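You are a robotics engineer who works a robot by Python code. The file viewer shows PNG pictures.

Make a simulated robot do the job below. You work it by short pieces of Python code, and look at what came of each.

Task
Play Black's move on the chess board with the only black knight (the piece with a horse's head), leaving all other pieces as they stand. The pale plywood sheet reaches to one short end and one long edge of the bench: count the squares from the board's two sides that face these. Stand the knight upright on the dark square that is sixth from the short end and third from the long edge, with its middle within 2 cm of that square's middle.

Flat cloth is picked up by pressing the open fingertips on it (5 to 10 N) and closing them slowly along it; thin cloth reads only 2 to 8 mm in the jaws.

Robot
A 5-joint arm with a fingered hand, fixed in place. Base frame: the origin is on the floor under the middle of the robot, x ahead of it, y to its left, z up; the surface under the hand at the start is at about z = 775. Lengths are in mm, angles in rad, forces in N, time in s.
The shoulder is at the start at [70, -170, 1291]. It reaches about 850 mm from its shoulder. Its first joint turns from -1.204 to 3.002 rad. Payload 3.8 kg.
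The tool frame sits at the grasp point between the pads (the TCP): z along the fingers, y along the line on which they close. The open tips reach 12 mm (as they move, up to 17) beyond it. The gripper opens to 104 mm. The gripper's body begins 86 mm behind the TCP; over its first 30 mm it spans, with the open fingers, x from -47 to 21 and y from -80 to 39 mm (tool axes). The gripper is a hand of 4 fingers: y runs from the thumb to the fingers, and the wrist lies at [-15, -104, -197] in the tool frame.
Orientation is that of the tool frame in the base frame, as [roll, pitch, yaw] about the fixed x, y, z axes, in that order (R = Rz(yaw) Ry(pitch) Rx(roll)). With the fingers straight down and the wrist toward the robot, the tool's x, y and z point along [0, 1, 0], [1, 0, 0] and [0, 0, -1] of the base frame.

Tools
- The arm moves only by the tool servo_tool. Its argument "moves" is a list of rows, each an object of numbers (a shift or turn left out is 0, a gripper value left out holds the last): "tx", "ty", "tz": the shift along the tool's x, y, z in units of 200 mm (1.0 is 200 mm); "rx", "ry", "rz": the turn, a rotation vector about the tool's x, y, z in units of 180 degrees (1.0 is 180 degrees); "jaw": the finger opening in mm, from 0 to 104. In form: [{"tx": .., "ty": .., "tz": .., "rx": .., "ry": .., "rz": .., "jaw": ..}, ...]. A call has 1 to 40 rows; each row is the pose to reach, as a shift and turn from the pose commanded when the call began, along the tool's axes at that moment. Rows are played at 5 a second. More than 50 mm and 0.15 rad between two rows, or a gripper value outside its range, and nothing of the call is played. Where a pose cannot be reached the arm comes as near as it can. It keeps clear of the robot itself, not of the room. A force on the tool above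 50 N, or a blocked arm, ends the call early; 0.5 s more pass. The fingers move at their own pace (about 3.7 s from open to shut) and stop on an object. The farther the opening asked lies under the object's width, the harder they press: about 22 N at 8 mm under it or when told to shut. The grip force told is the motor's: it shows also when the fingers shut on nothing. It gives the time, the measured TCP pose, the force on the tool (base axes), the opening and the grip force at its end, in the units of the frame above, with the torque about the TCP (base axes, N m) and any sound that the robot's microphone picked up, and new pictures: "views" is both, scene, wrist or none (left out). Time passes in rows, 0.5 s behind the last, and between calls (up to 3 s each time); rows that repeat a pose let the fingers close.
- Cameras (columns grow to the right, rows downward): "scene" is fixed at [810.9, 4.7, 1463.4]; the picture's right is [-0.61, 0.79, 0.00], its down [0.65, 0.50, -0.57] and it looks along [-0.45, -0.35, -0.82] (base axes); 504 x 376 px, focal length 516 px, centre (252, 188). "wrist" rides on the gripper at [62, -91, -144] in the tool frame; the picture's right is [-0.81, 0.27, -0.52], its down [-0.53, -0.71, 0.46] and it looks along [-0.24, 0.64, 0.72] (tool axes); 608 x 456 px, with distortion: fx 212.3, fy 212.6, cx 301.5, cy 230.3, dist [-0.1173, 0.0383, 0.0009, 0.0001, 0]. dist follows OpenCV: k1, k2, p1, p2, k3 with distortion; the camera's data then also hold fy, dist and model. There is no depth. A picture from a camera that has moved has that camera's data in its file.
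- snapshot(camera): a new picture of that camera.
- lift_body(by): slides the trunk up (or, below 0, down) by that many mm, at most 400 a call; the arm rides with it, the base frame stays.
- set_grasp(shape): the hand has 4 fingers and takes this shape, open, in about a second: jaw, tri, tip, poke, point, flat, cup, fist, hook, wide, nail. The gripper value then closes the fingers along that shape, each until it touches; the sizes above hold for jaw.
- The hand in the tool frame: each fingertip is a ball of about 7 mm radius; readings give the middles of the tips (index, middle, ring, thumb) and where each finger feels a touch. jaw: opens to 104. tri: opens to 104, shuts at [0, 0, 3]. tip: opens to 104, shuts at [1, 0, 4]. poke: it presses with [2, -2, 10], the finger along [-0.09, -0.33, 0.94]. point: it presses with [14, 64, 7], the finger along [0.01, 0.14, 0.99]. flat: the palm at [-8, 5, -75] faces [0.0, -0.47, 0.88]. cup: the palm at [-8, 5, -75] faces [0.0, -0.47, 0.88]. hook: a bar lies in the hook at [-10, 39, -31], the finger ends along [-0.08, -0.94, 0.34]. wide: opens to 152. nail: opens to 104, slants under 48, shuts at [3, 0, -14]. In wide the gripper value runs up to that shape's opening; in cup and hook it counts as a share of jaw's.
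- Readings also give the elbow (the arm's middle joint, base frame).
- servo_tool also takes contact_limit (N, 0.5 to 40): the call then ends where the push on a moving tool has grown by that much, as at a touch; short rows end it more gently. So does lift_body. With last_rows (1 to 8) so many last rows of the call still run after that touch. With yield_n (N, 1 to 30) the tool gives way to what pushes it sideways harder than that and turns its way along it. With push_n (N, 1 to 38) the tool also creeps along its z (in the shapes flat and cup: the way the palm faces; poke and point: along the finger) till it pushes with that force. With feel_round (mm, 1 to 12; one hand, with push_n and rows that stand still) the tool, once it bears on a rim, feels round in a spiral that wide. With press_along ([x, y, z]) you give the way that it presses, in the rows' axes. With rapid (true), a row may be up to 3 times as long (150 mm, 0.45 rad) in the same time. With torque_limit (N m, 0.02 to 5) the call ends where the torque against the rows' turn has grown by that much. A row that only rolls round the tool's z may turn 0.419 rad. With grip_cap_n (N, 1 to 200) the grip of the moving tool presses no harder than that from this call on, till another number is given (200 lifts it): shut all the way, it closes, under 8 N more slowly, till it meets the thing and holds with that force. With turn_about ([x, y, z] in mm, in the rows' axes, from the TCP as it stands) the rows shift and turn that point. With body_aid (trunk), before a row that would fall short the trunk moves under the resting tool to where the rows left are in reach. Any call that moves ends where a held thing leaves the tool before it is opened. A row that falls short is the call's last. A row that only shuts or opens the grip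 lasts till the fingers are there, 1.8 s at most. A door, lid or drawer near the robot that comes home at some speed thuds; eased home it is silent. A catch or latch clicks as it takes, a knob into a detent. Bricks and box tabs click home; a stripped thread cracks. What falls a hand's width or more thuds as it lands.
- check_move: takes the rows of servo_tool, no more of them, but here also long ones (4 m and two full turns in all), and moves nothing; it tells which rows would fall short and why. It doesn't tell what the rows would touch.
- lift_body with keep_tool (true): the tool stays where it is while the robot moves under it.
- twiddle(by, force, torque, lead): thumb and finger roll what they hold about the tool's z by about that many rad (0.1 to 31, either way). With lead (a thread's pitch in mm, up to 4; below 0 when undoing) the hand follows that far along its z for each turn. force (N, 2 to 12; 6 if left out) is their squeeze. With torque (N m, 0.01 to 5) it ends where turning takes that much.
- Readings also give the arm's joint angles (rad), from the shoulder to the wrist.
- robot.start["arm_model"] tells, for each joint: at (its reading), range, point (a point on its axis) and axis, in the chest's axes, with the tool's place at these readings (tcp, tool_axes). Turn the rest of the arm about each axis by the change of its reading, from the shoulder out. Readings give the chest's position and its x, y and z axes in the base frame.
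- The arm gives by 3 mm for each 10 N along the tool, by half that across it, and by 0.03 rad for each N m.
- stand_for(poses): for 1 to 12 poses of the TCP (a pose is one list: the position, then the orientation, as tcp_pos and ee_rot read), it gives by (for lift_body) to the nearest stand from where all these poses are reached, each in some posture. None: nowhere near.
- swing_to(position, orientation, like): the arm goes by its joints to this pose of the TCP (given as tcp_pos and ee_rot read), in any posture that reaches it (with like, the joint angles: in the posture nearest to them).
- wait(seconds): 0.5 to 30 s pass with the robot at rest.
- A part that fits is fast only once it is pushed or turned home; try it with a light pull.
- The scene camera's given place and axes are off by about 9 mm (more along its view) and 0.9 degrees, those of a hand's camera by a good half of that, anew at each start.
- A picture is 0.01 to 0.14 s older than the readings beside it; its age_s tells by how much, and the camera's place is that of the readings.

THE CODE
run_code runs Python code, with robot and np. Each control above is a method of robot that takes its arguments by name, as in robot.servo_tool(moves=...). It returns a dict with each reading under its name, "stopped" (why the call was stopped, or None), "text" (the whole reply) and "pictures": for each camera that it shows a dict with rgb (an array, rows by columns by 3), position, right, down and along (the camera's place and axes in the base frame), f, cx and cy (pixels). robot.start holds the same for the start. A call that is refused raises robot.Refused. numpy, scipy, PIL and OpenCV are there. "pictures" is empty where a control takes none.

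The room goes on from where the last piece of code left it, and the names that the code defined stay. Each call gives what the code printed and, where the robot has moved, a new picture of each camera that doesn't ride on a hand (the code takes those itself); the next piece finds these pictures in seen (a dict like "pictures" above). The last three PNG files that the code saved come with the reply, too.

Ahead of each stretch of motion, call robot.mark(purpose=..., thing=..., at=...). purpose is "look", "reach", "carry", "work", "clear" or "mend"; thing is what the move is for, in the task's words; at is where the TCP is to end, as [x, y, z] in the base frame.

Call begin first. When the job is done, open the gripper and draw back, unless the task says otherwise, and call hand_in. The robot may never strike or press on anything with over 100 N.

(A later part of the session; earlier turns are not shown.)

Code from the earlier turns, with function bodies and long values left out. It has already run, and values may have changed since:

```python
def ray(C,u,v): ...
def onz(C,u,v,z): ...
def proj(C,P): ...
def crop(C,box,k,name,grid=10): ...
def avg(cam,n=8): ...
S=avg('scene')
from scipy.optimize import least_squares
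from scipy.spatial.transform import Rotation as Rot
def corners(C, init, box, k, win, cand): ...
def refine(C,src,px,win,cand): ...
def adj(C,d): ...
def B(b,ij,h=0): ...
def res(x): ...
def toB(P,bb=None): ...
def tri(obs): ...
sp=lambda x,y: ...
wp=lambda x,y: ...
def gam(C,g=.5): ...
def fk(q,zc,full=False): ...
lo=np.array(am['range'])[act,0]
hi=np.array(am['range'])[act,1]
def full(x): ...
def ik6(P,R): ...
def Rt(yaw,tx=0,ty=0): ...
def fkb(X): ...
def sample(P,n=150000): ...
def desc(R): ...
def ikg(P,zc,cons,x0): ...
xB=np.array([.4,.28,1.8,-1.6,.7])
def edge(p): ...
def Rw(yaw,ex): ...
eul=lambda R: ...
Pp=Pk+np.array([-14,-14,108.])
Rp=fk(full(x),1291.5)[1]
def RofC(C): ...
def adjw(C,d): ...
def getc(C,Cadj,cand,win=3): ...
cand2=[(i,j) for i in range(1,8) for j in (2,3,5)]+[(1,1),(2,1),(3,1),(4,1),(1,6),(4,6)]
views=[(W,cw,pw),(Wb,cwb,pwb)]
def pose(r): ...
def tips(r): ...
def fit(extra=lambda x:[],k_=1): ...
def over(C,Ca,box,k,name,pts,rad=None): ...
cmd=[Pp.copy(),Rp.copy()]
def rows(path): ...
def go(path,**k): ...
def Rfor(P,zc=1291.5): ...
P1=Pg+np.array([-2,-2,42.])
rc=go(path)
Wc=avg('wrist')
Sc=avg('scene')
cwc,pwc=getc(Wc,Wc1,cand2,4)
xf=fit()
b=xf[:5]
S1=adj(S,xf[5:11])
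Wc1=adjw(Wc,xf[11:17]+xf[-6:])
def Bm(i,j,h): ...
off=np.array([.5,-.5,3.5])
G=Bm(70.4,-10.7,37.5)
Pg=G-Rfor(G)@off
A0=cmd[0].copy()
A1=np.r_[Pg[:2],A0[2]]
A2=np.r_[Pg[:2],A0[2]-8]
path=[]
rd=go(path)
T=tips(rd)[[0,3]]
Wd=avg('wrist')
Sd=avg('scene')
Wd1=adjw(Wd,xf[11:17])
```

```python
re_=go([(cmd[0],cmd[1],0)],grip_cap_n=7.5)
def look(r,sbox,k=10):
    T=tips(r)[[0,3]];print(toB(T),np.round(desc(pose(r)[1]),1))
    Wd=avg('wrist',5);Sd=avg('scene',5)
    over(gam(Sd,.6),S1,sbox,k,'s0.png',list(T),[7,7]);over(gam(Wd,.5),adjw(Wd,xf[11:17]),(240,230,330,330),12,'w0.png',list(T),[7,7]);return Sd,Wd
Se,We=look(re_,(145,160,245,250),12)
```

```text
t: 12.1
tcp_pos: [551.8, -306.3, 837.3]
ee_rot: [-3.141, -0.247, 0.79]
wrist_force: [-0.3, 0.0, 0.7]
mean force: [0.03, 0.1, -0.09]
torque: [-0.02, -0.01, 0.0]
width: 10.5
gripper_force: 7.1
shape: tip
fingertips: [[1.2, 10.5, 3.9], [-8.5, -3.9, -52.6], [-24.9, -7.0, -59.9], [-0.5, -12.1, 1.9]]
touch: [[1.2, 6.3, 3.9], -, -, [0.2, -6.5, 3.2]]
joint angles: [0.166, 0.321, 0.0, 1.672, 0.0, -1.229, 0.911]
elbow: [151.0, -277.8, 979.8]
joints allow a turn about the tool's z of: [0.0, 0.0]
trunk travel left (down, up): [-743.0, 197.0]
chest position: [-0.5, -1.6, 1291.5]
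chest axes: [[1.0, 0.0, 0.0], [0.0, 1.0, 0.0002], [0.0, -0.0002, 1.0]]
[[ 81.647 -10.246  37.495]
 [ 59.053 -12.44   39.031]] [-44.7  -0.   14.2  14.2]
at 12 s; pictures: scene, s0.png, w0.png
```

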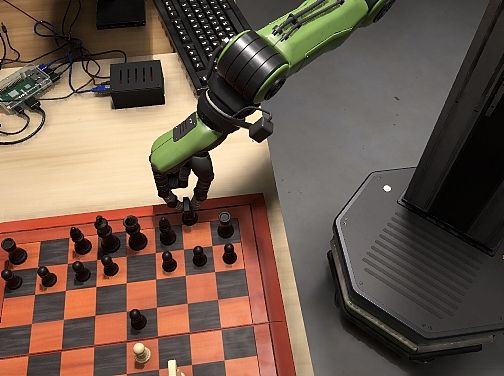

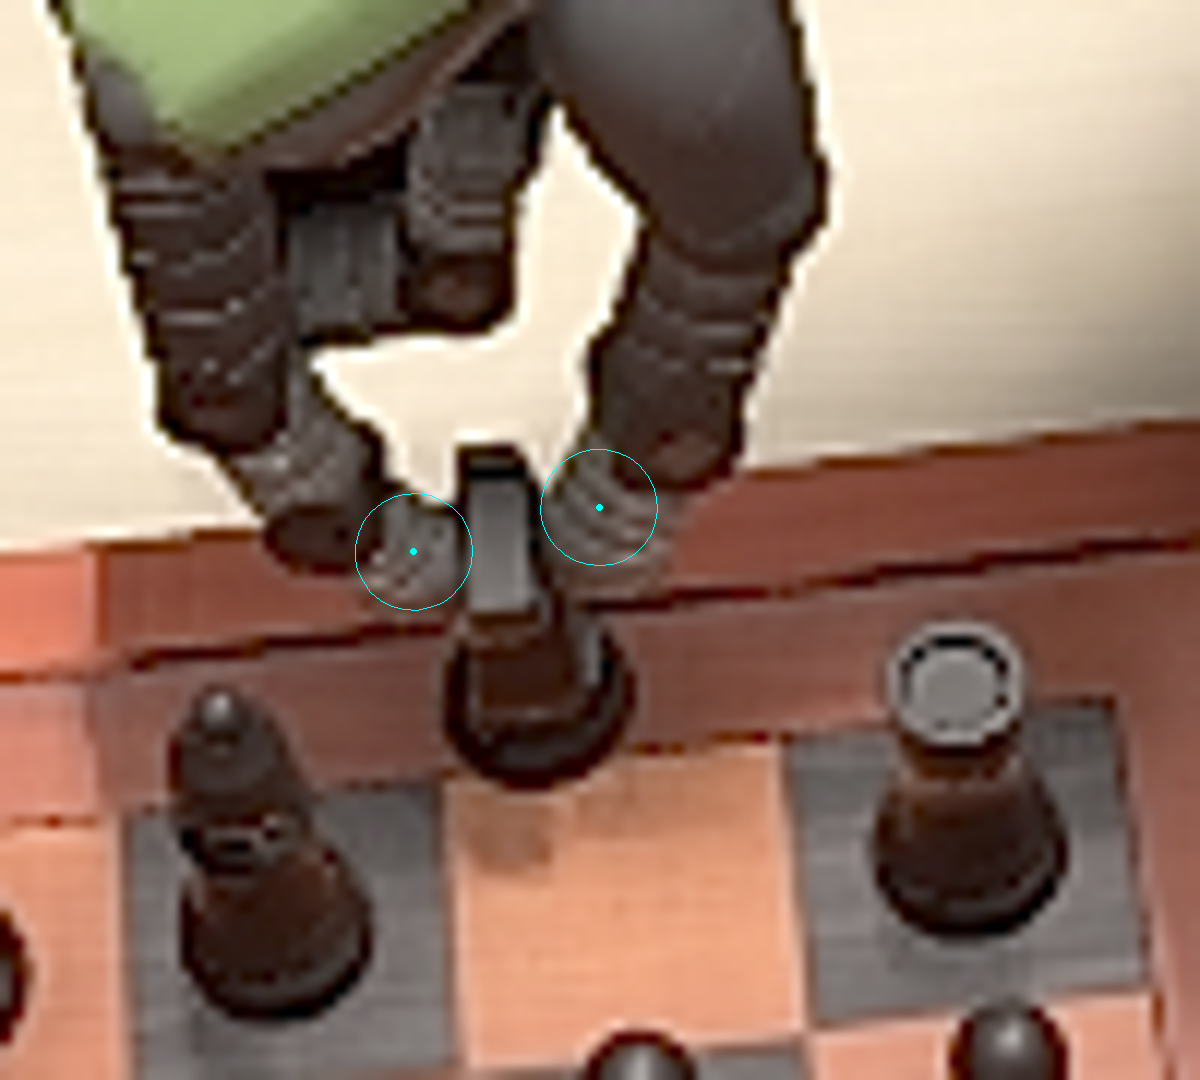

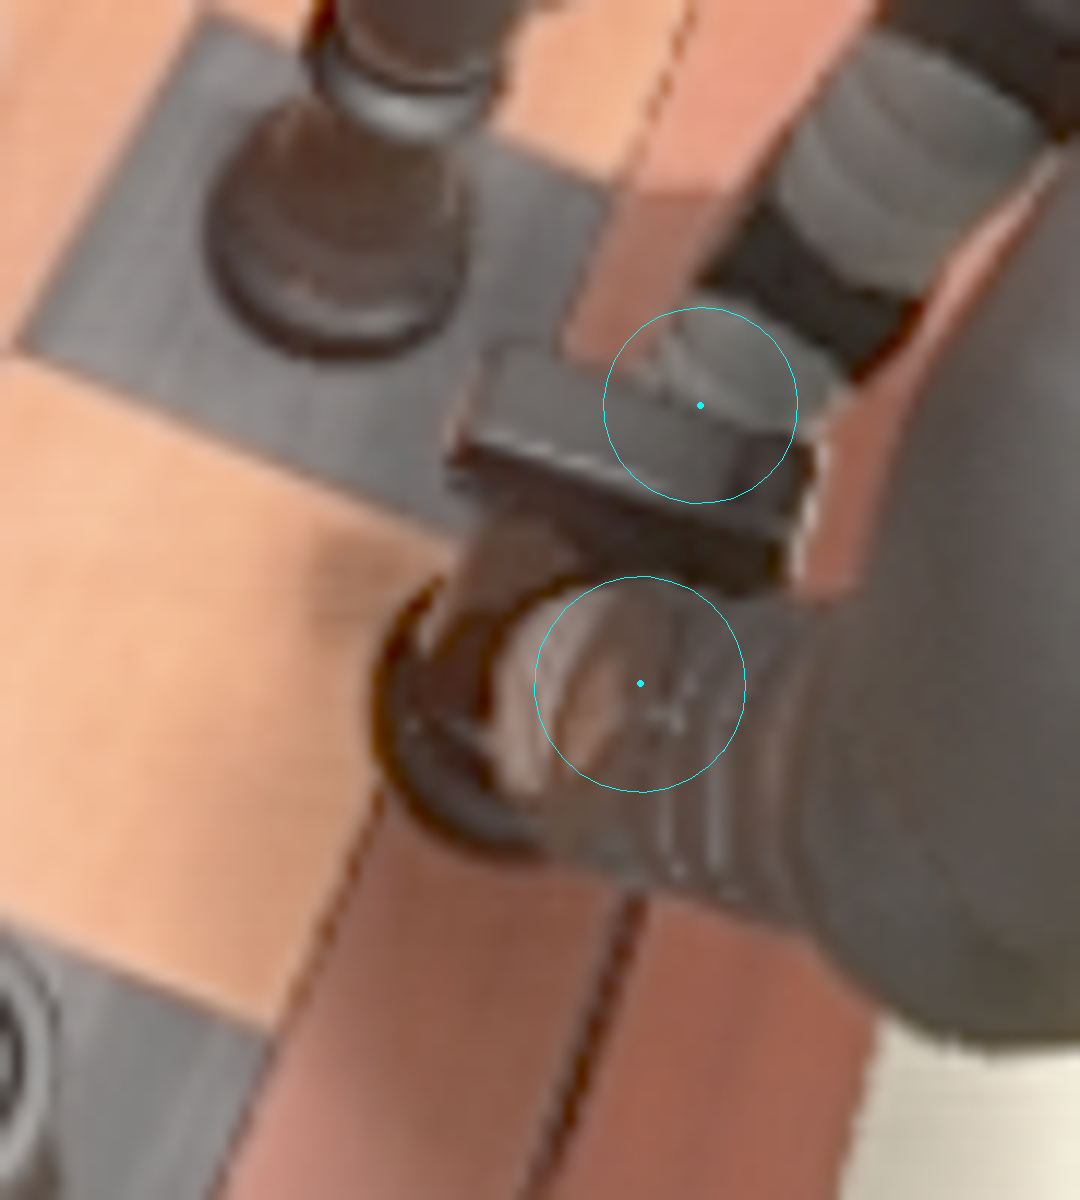

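```python
pg,Rg=pose(re_);dg=np.array(desc(cmd[1]))
base_t=Rg.T@(Bm(70.4,-7.9,0)-pg);print(base_t)
def posefor(K):
    def f(x):
        p,r=fk(full(x),1291.5);return np.r_[p+r@base_t-K,5*(np.array(desc(r)[1:3])-dg[1:3])]
    r=least_squares(f,xB,bounds=(lo,hi));assert r.cost<.01;return fk(full(r.x),1291.5)
K0=cmd[0]+cmd[1]@base_t;K1=B(b,(2.5,2.5))[0]
from scipy.interpolate import PchipInterpolator
way=np.array([toB(K0),toB(K0)+[0,0,20],toB(K0)+[0,0,45],[70.5,2,64],[73,25,71],[86,62,69],[100,94,58],[103.2,103.2,40],[103.2,103.2,22],[103.2,103.2,7]])
L=np.r_[0,np.cumsum(np.linalg.norm(np.diff(way,axis=0),axis=1))];f_=PchipInterpolator(L/L[-1],way)
path=[]
for s_ in np.linspace(0,1,19)[1:]:
    u=.3*s_+.7*s_*s_*(3-2*s_);P,R=posefor(Bm(*f_(u)));path.append((P,R,None));print(f_(u).round(),np.round(desc(R),1))
c=robot.check_move(moves=rows(path))['text'];print(c)
if c.startswith('every'):
    robot.mark(purpose='carry',thing='black knight',at=[float(v) for v in posefor(K1)[0]])
    rf=go(path);p,R=pose(rf);print(toB(p+R@base_t))
    Sf,Wf=look(rf,(120,210,230,320),10)
```

```text
[-5.667 -0.719 40.843]
[70. -7.  5.] [-45.1   0.   14.5  14.5]
[70. -7. 12.] [-45.4  -0.   14.5  14.5]
[70. -7. 22.] [-45.9  -0.   14.5  14.5]
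[70. -7. 34.] [-46.5   0.   14.5  14.5]
[70. -7. 47.] [-47.2  -0.   14.5  14.5]
[70. -1. 61.] [-46.8  -0.   14.5  14.5]
[71. 11. 68.] [-45.3   0.   14.5  14.5]
[74. 28. 71.] [-43.    0.   14.5  14.5]
[78. 43. 70.] [-41.    0.   14.5  14.5]
[85. 59. 69.] [-39.3  -0.   14.5  14.5]
[91. 74. 67.] [-37.6   0.   14.5  14.5]
[98. 88. 62.] [-36.1  -0.   14.5  14.5]
[101.  98.  54.] [-35.   -0.   14.5  14.5]
[103. 103.  41.] [-34.2   0.   14.5  14.5]
[103. 103.  30.] [-34.    0.   14.5  14.5]
[103. 103.  20.] [-33.8  -0.   14.5  14.5]
[103. 103.  12.] [-33.6  -0.   14.5  14.5]
[103. 103.   7.] [-33.5  -0.   14.5  14.5]
every row is in reach
fingertips at the last pose, as now bent (base frame): [[664.0, -256.0, 840.0], [639.0, -267.0, 892.0], [627.0, -280.0, 896.0], [644.0, -244.0, 842.0]]
t: 16.0
tcp_pos: [654.5, -250.2, 843.4]
ee_rot: [-3.138, -0.253, 0.98]
wrist_force: [-0.3, 0.6, -0.8]
torque: [0.02, 0.0, 0.0]
width: 10.5
gripper_force: 7.4
shape: tip
fingertips: [[1.2, 10.5, 3.9], [-8.2, -2.4, -57.9], [-24.4, -4.6, -65.8], [-0.5, -12.1, 1.9]]
touch: [[1.2, 6.3, 3.6], -, -, [0.2, -5.7, 3.0]]
joint angles: [0.473, 0.173, 0.0, 1.281, 0.0, -1.091, 0.649]
elbow: [251.2, -227.3, 1007.6]
joints allow a turn about the tool's z of: [0.0, 0.0]
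trunk travel left (down, up): [-743.0, 197.0]
chest position: [-0.5, -1.7, 1291.5]
chest axes: [[1.0, 0.0, 0.0], [0.0, 1.0, 0.0002], [0.0, -0.0002, 1.0]]
[102.598 104.309   6.13 ]
[[114.236 103.939  43.577]
 [ 92.474  97.492  45.166]] [-33.8  -0.2  14.5  14.5]
at 16 s; pictures: scene, s0.png, w0.png
```

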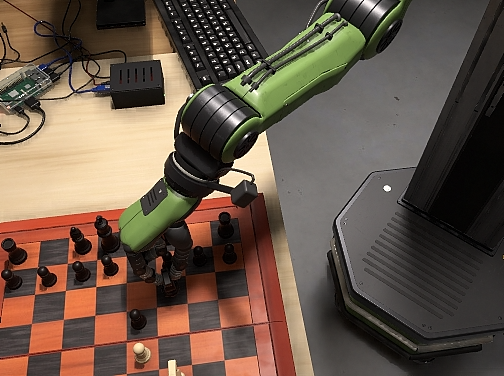

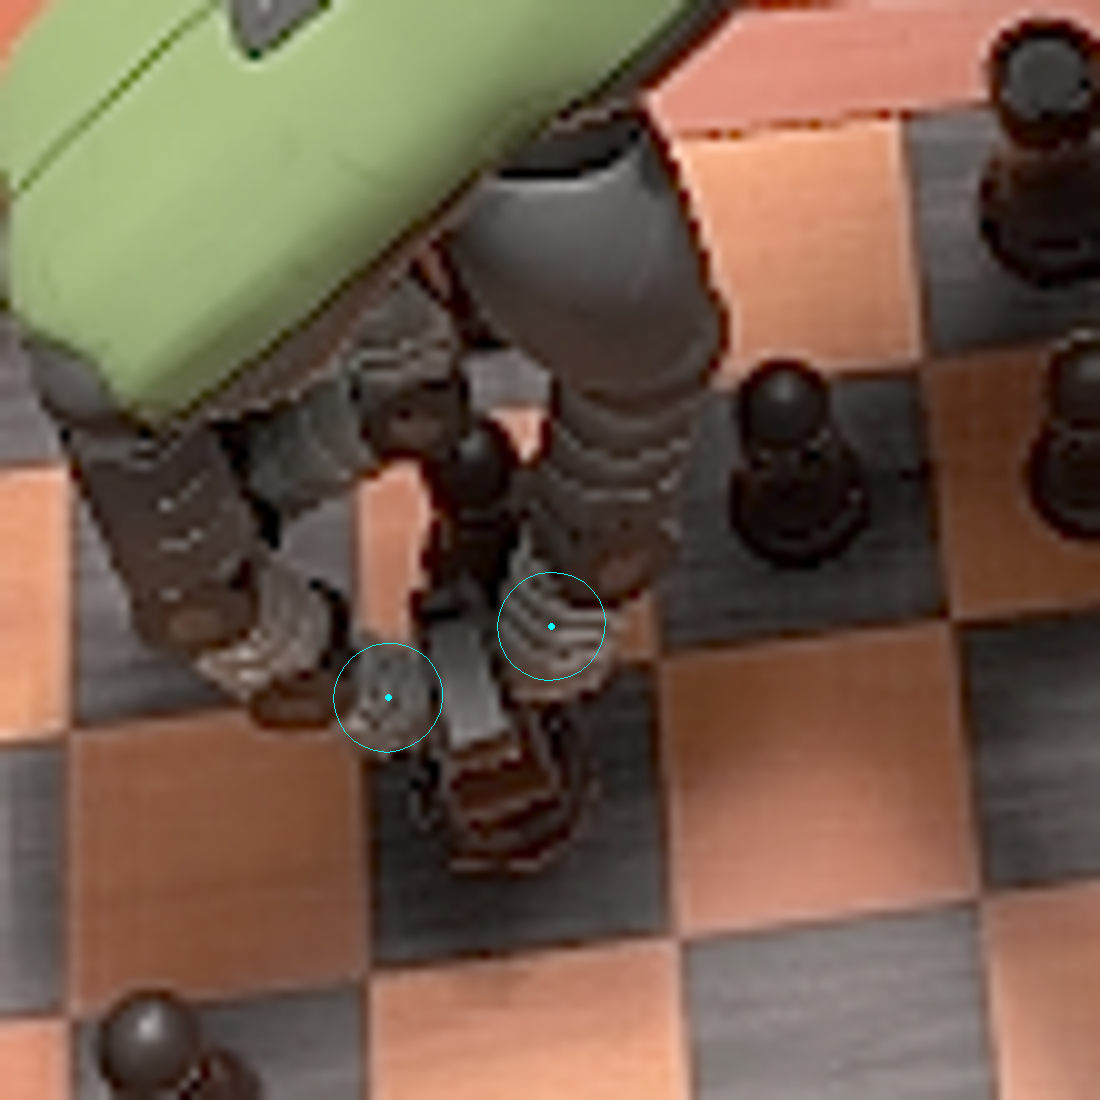

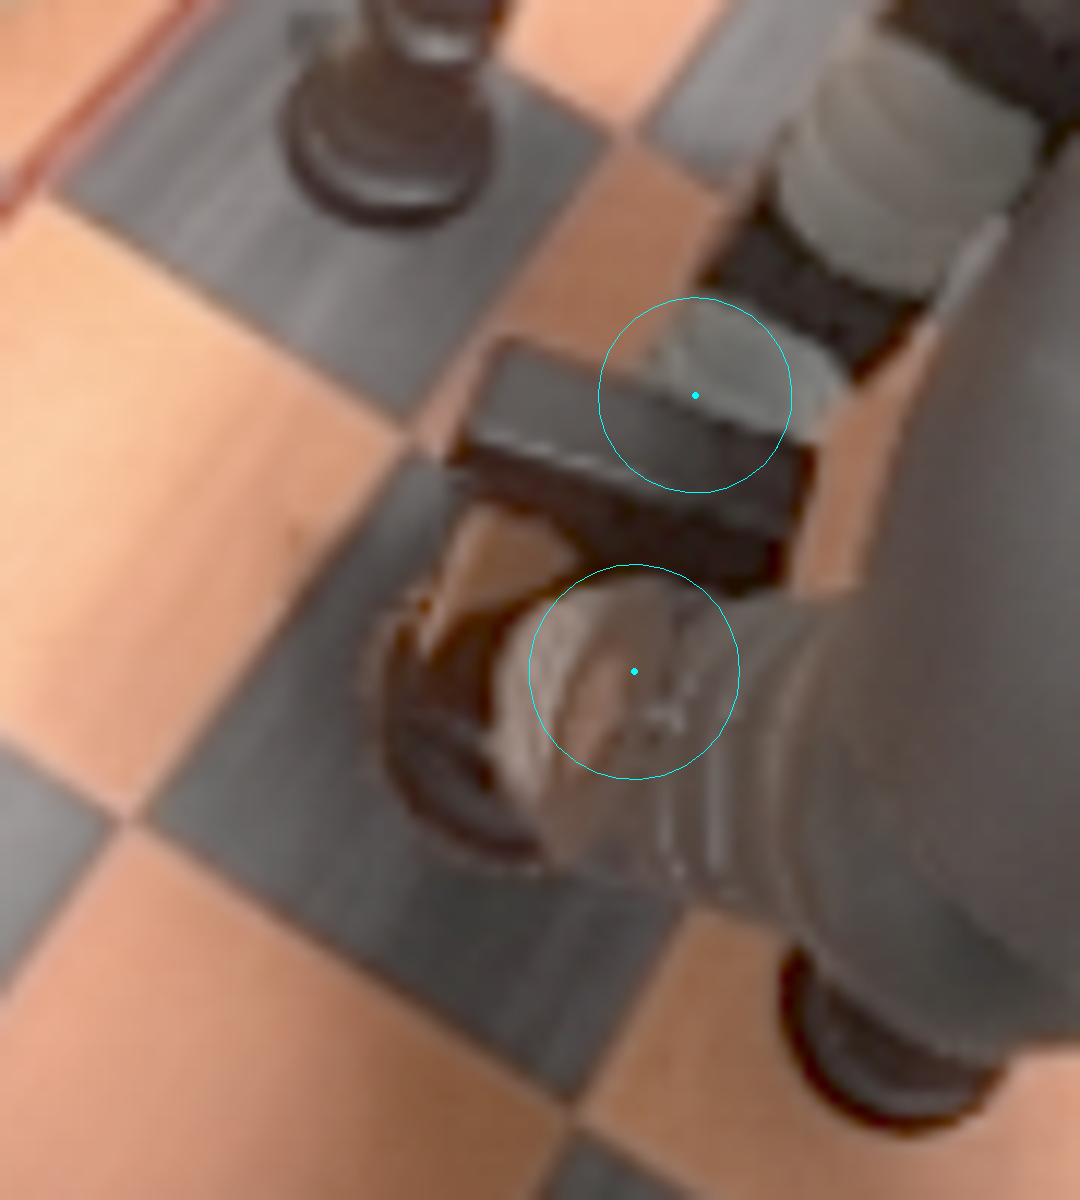

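```python
path=[(*posefor(Bm(103.2,103.2,h)),None) for h in (4.5,2.5,1.2,.3,-.4)]
rg=go(path,contact_limit=2.5);p,R=pose(rg);print(toB(p+R@base_t))
Sg,Wg=look(rg,(120,210,230,320),10)
```

```text
t: 17.3
tcp_pos: [655.3, -251.5, 837.7]
ee_rot: [-3.138, -0.253, 0.982]
wrist_force: [-0.1, 0.0, 1.3]
torque: [-0.01, 0.03, -0.04]
width: 10.5
gripper_force: 7.2
shape: tip
fingertips: [[1.2, 10.5, 3.9], [-8.2, -2.4, -57.9], [-24.4, -4.6, -65.8], [-0.5, -12.1, 1.9]]
touch: [[0.5, 5.4, 4.3], -, -, [-0.1, -6.0, 3.8]]
joint angles: [0.471, 0.171, 0.0, 1.26, 0.0, -1.066, 0.649]
elbow: [248.7, -225.1, 1006.4]
joints allow a turn about the tool's z of: [0.0, 0.0]
trunk travel left (down, up): [-743.0, 197.0]
chest position: [-0.6, -1.6, 1291.5]
chest axes: [[1.0, 0.0, 0.0001], [0.0, 1.0, 0.0001], [-0.0001, -0.0001, 1.0]]
[104.073 103.949   0.43 ]
[[115.712 103.602  37.877]
 [ 93.963  97.111  39.466]] [-33.7  -0.2  14.5  14.5]
at 17 s; pictures: scene, s0.png, w0.png
```

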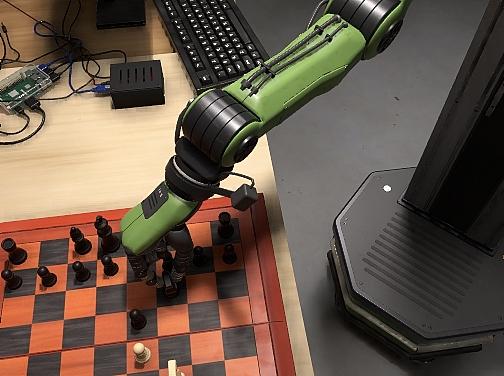

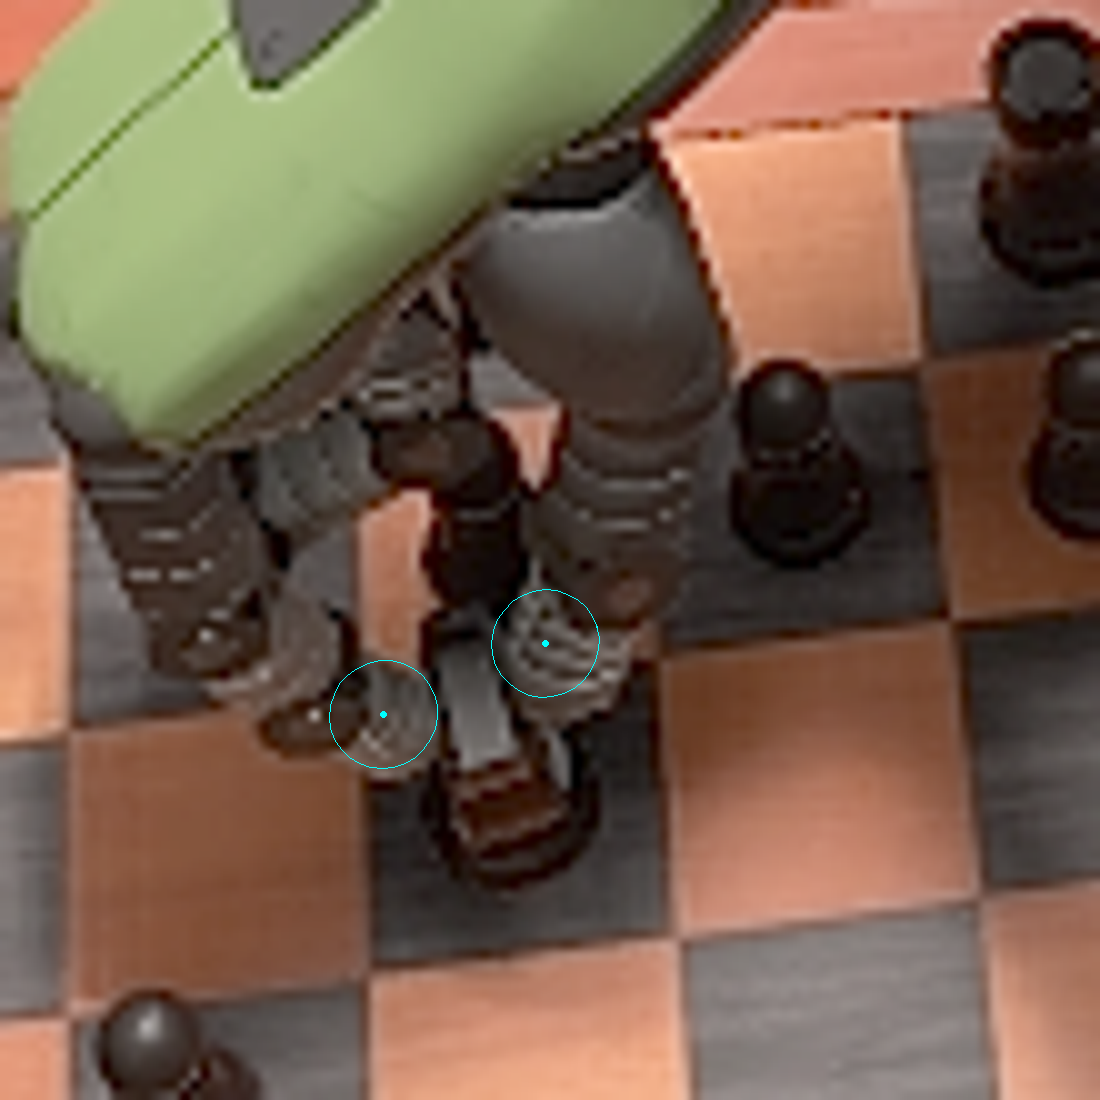

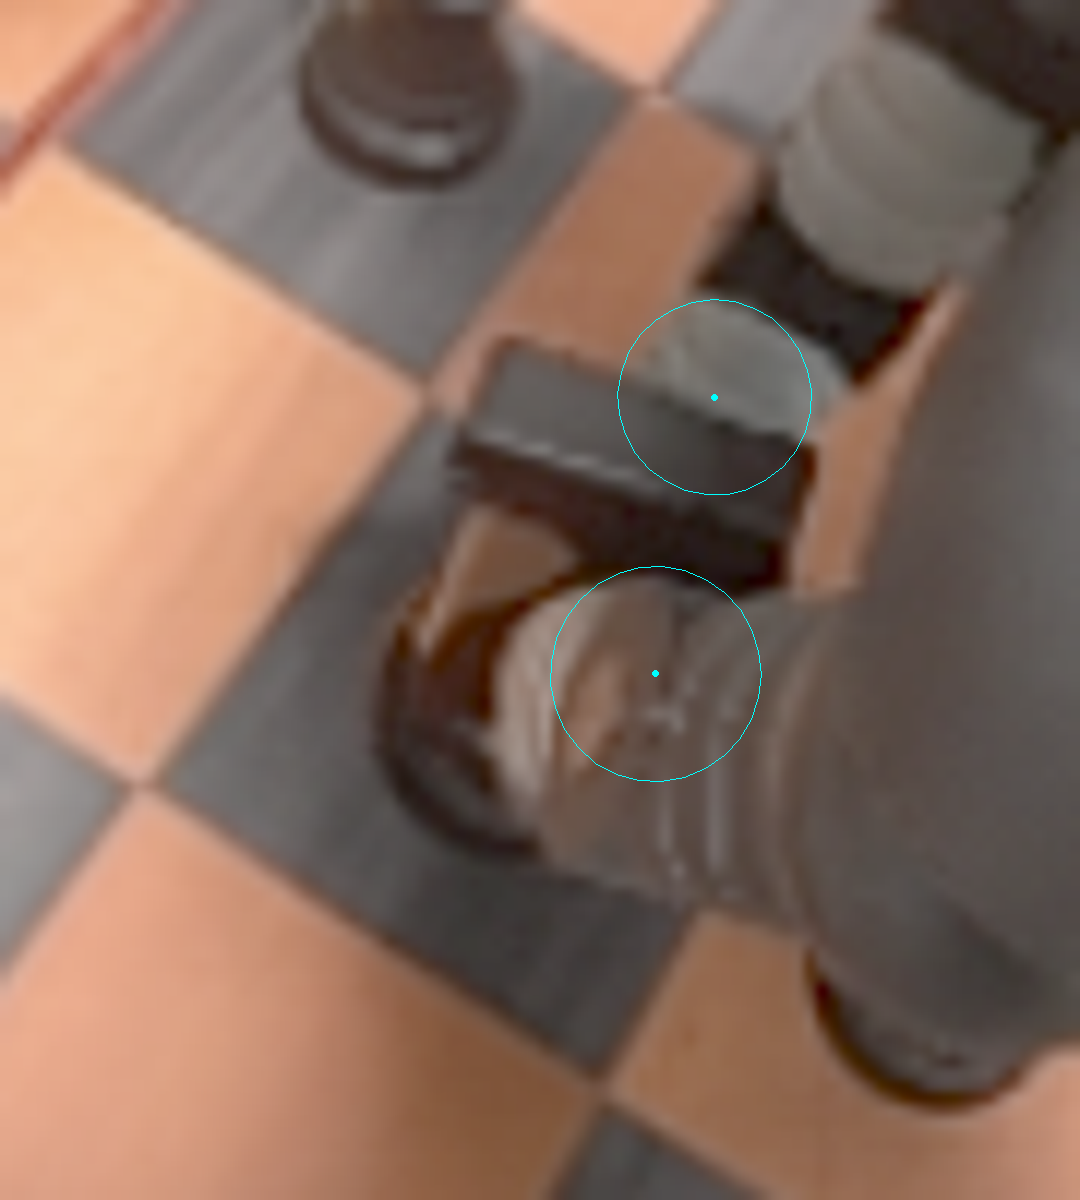

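```python
A0=cmd[0].copy();d0=np.array(desc(cmd[1]));A3=A0+[-75,-25,135];A1=A0+[0,0,70];A2=A0+[0,0,120]
path=[(cmd[0],cmd[1],30)]*5
for s_ in np.linspace(0,1,11)[1:]:
    u=.4*s_+.6*s_*s_*(3-2*s_);P=(1-u)**3*A0+3*u*(1-u)**2*A1+3*u*u*(1-u)*A2+u**3*A3
    x,e=ikg(P,1291.5,lambda r:5*(np.array(desc(r)[:2])-d0[:2]),xB);assert e<.1
    path.append((P,fk(full(x),1291.5)[1],30))
c=robot.check_move(moves=rows(path))['text'];print(c)
if c.startswith('every'):
    robot.mark(purpose='clear',thing='black knight',at=[float(v) for v in A3])
    rh=go(path)
    Sh=avg('scene');Wh=avg('wrist')
    over(gam(Sh,.7),S1,(0,180,300,376),5,'s0.png',B(b,(2.5,2.5),4));crop(gam(S,.7),(0,180,300,376),5,'s1.png');crop(gam(Wh,.7),(0,80,400,420),3,'w0.png')
```

```text
every row is in reach
fingertips at the last pose, as now bent (base frame): [[589.0, -281.0, 968.0], [568.0, -287.0, 1029.0], [557.0, -300.0, 1035.0], [569.0, -269.0, 970.0]]
t: 21.5
tcp_pos: [578.4, -275.3, 972.0]
ee_rot: [3.135, -0.111, 0.985]
wrist_force: [-1.0, -0.1, -0.1]
torque: [-0.05, 0.02, -0.01]
width: 30.7
gripper_force: 0.0
shape: tip
fingertips: [[0.2, 22.2, 3.7], [-8.1, -4.3, -46.9], [-24.5, -7.1, -54.8], [0.7, -23.0, 2.6]]
joint angles: [0.433, 0.271, 0.0, 1.838, 0.0, -1.667, 0.585]
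elbow: [234.8, -259.6, 1009.0]
joints allow a turn about the tool's z of: [0.0, 0.0]
trunk travel left (down, up): [-743.0, 197.0]
chest position: [-0.8, -1.8, 1291.5]
chest axes: [[1.0, 0.0, 0.0002], [0.0, 1.0, 0.0003], [-0.0002, -0.0003, 1.0]]
at 22 s; pictures: scene, s0.png, s1.png, w0.png
```

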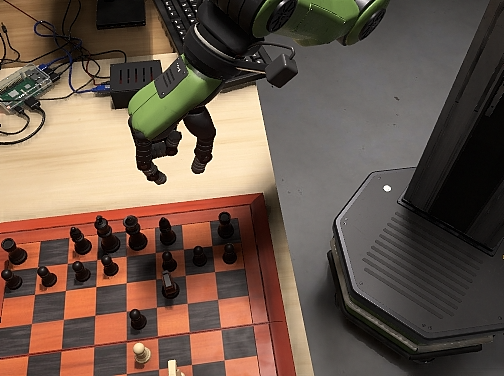

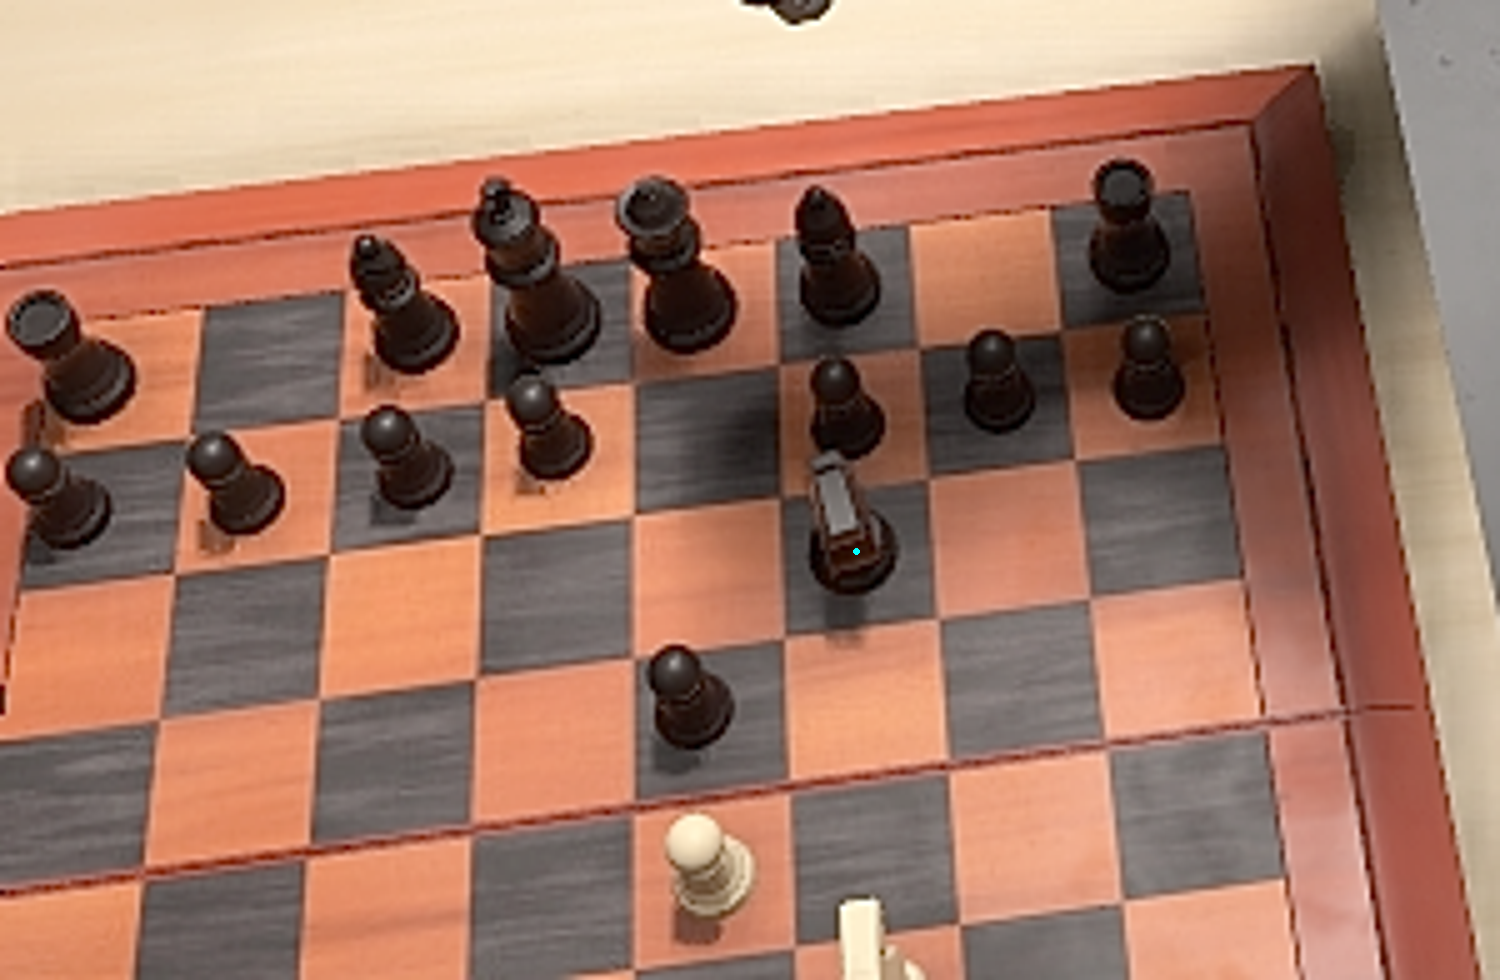

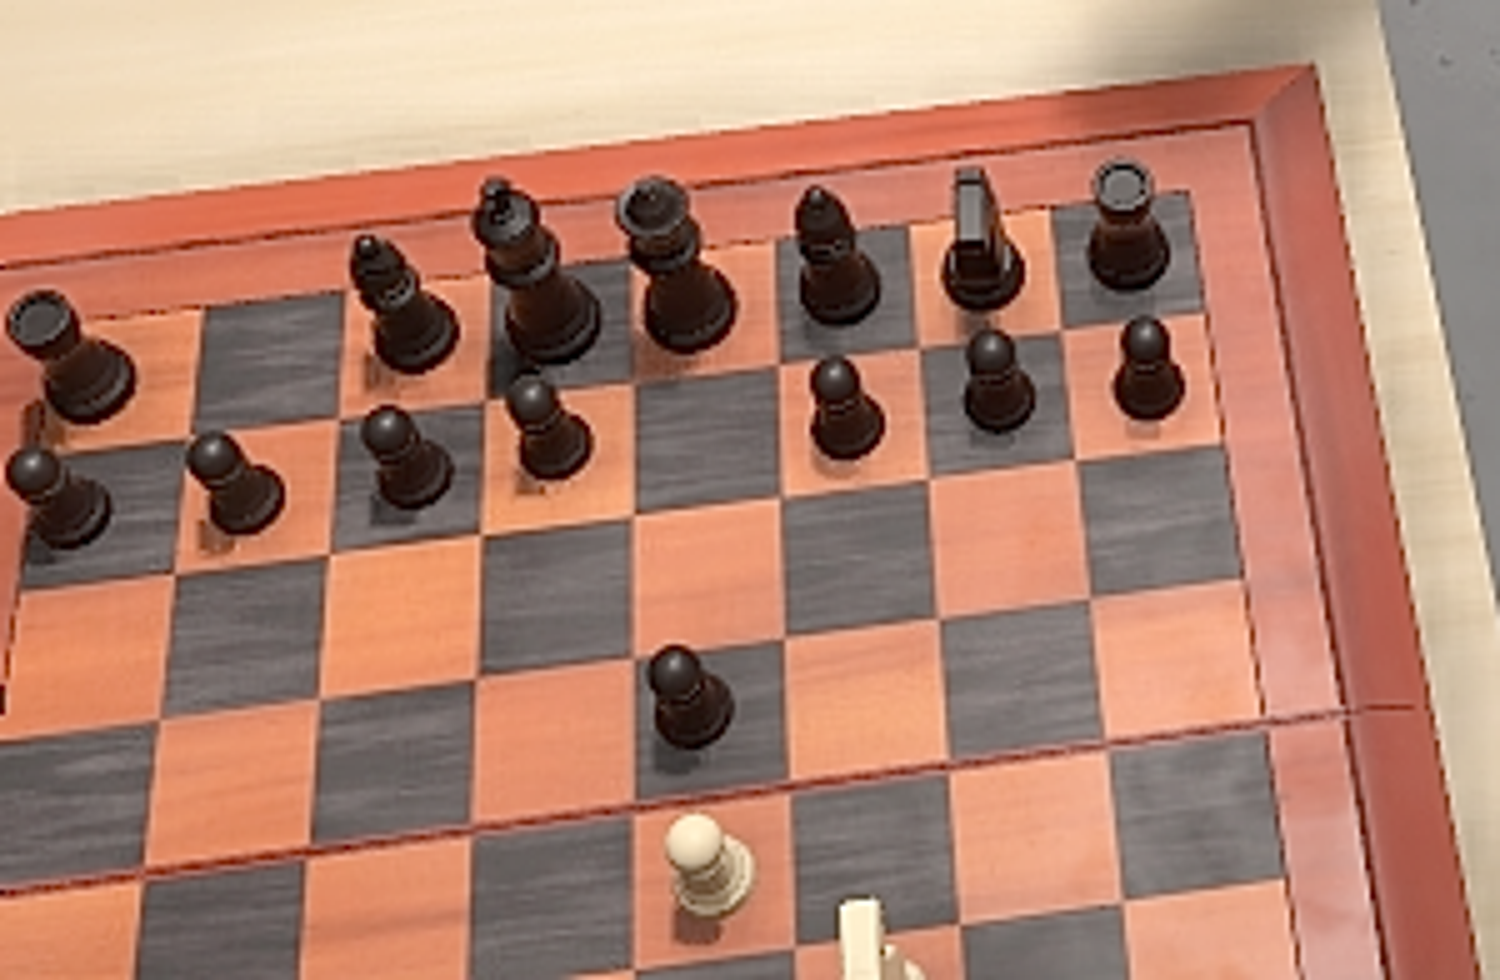

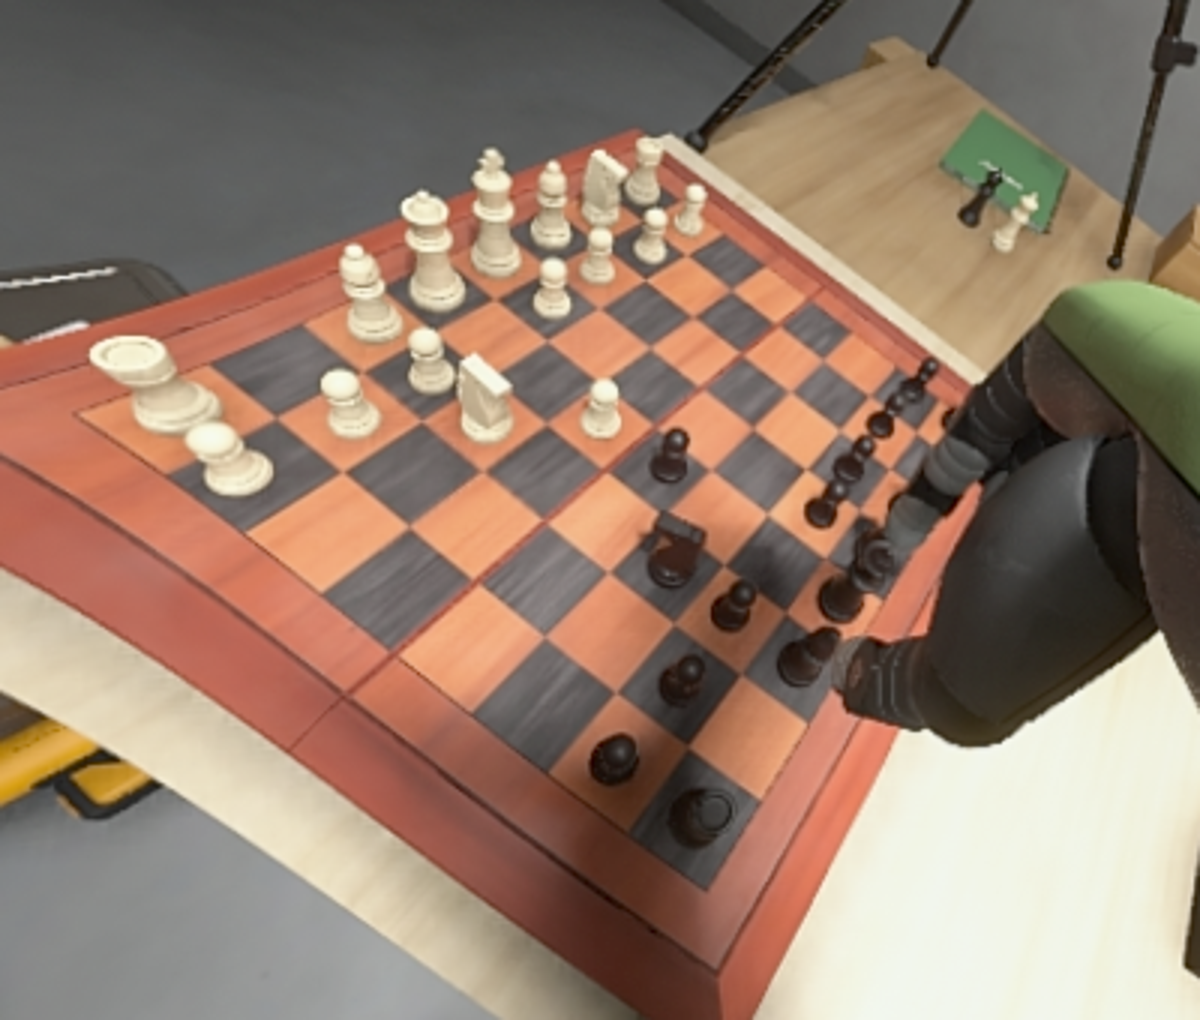

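Request:
hand_in()

```text
Handed in.
```

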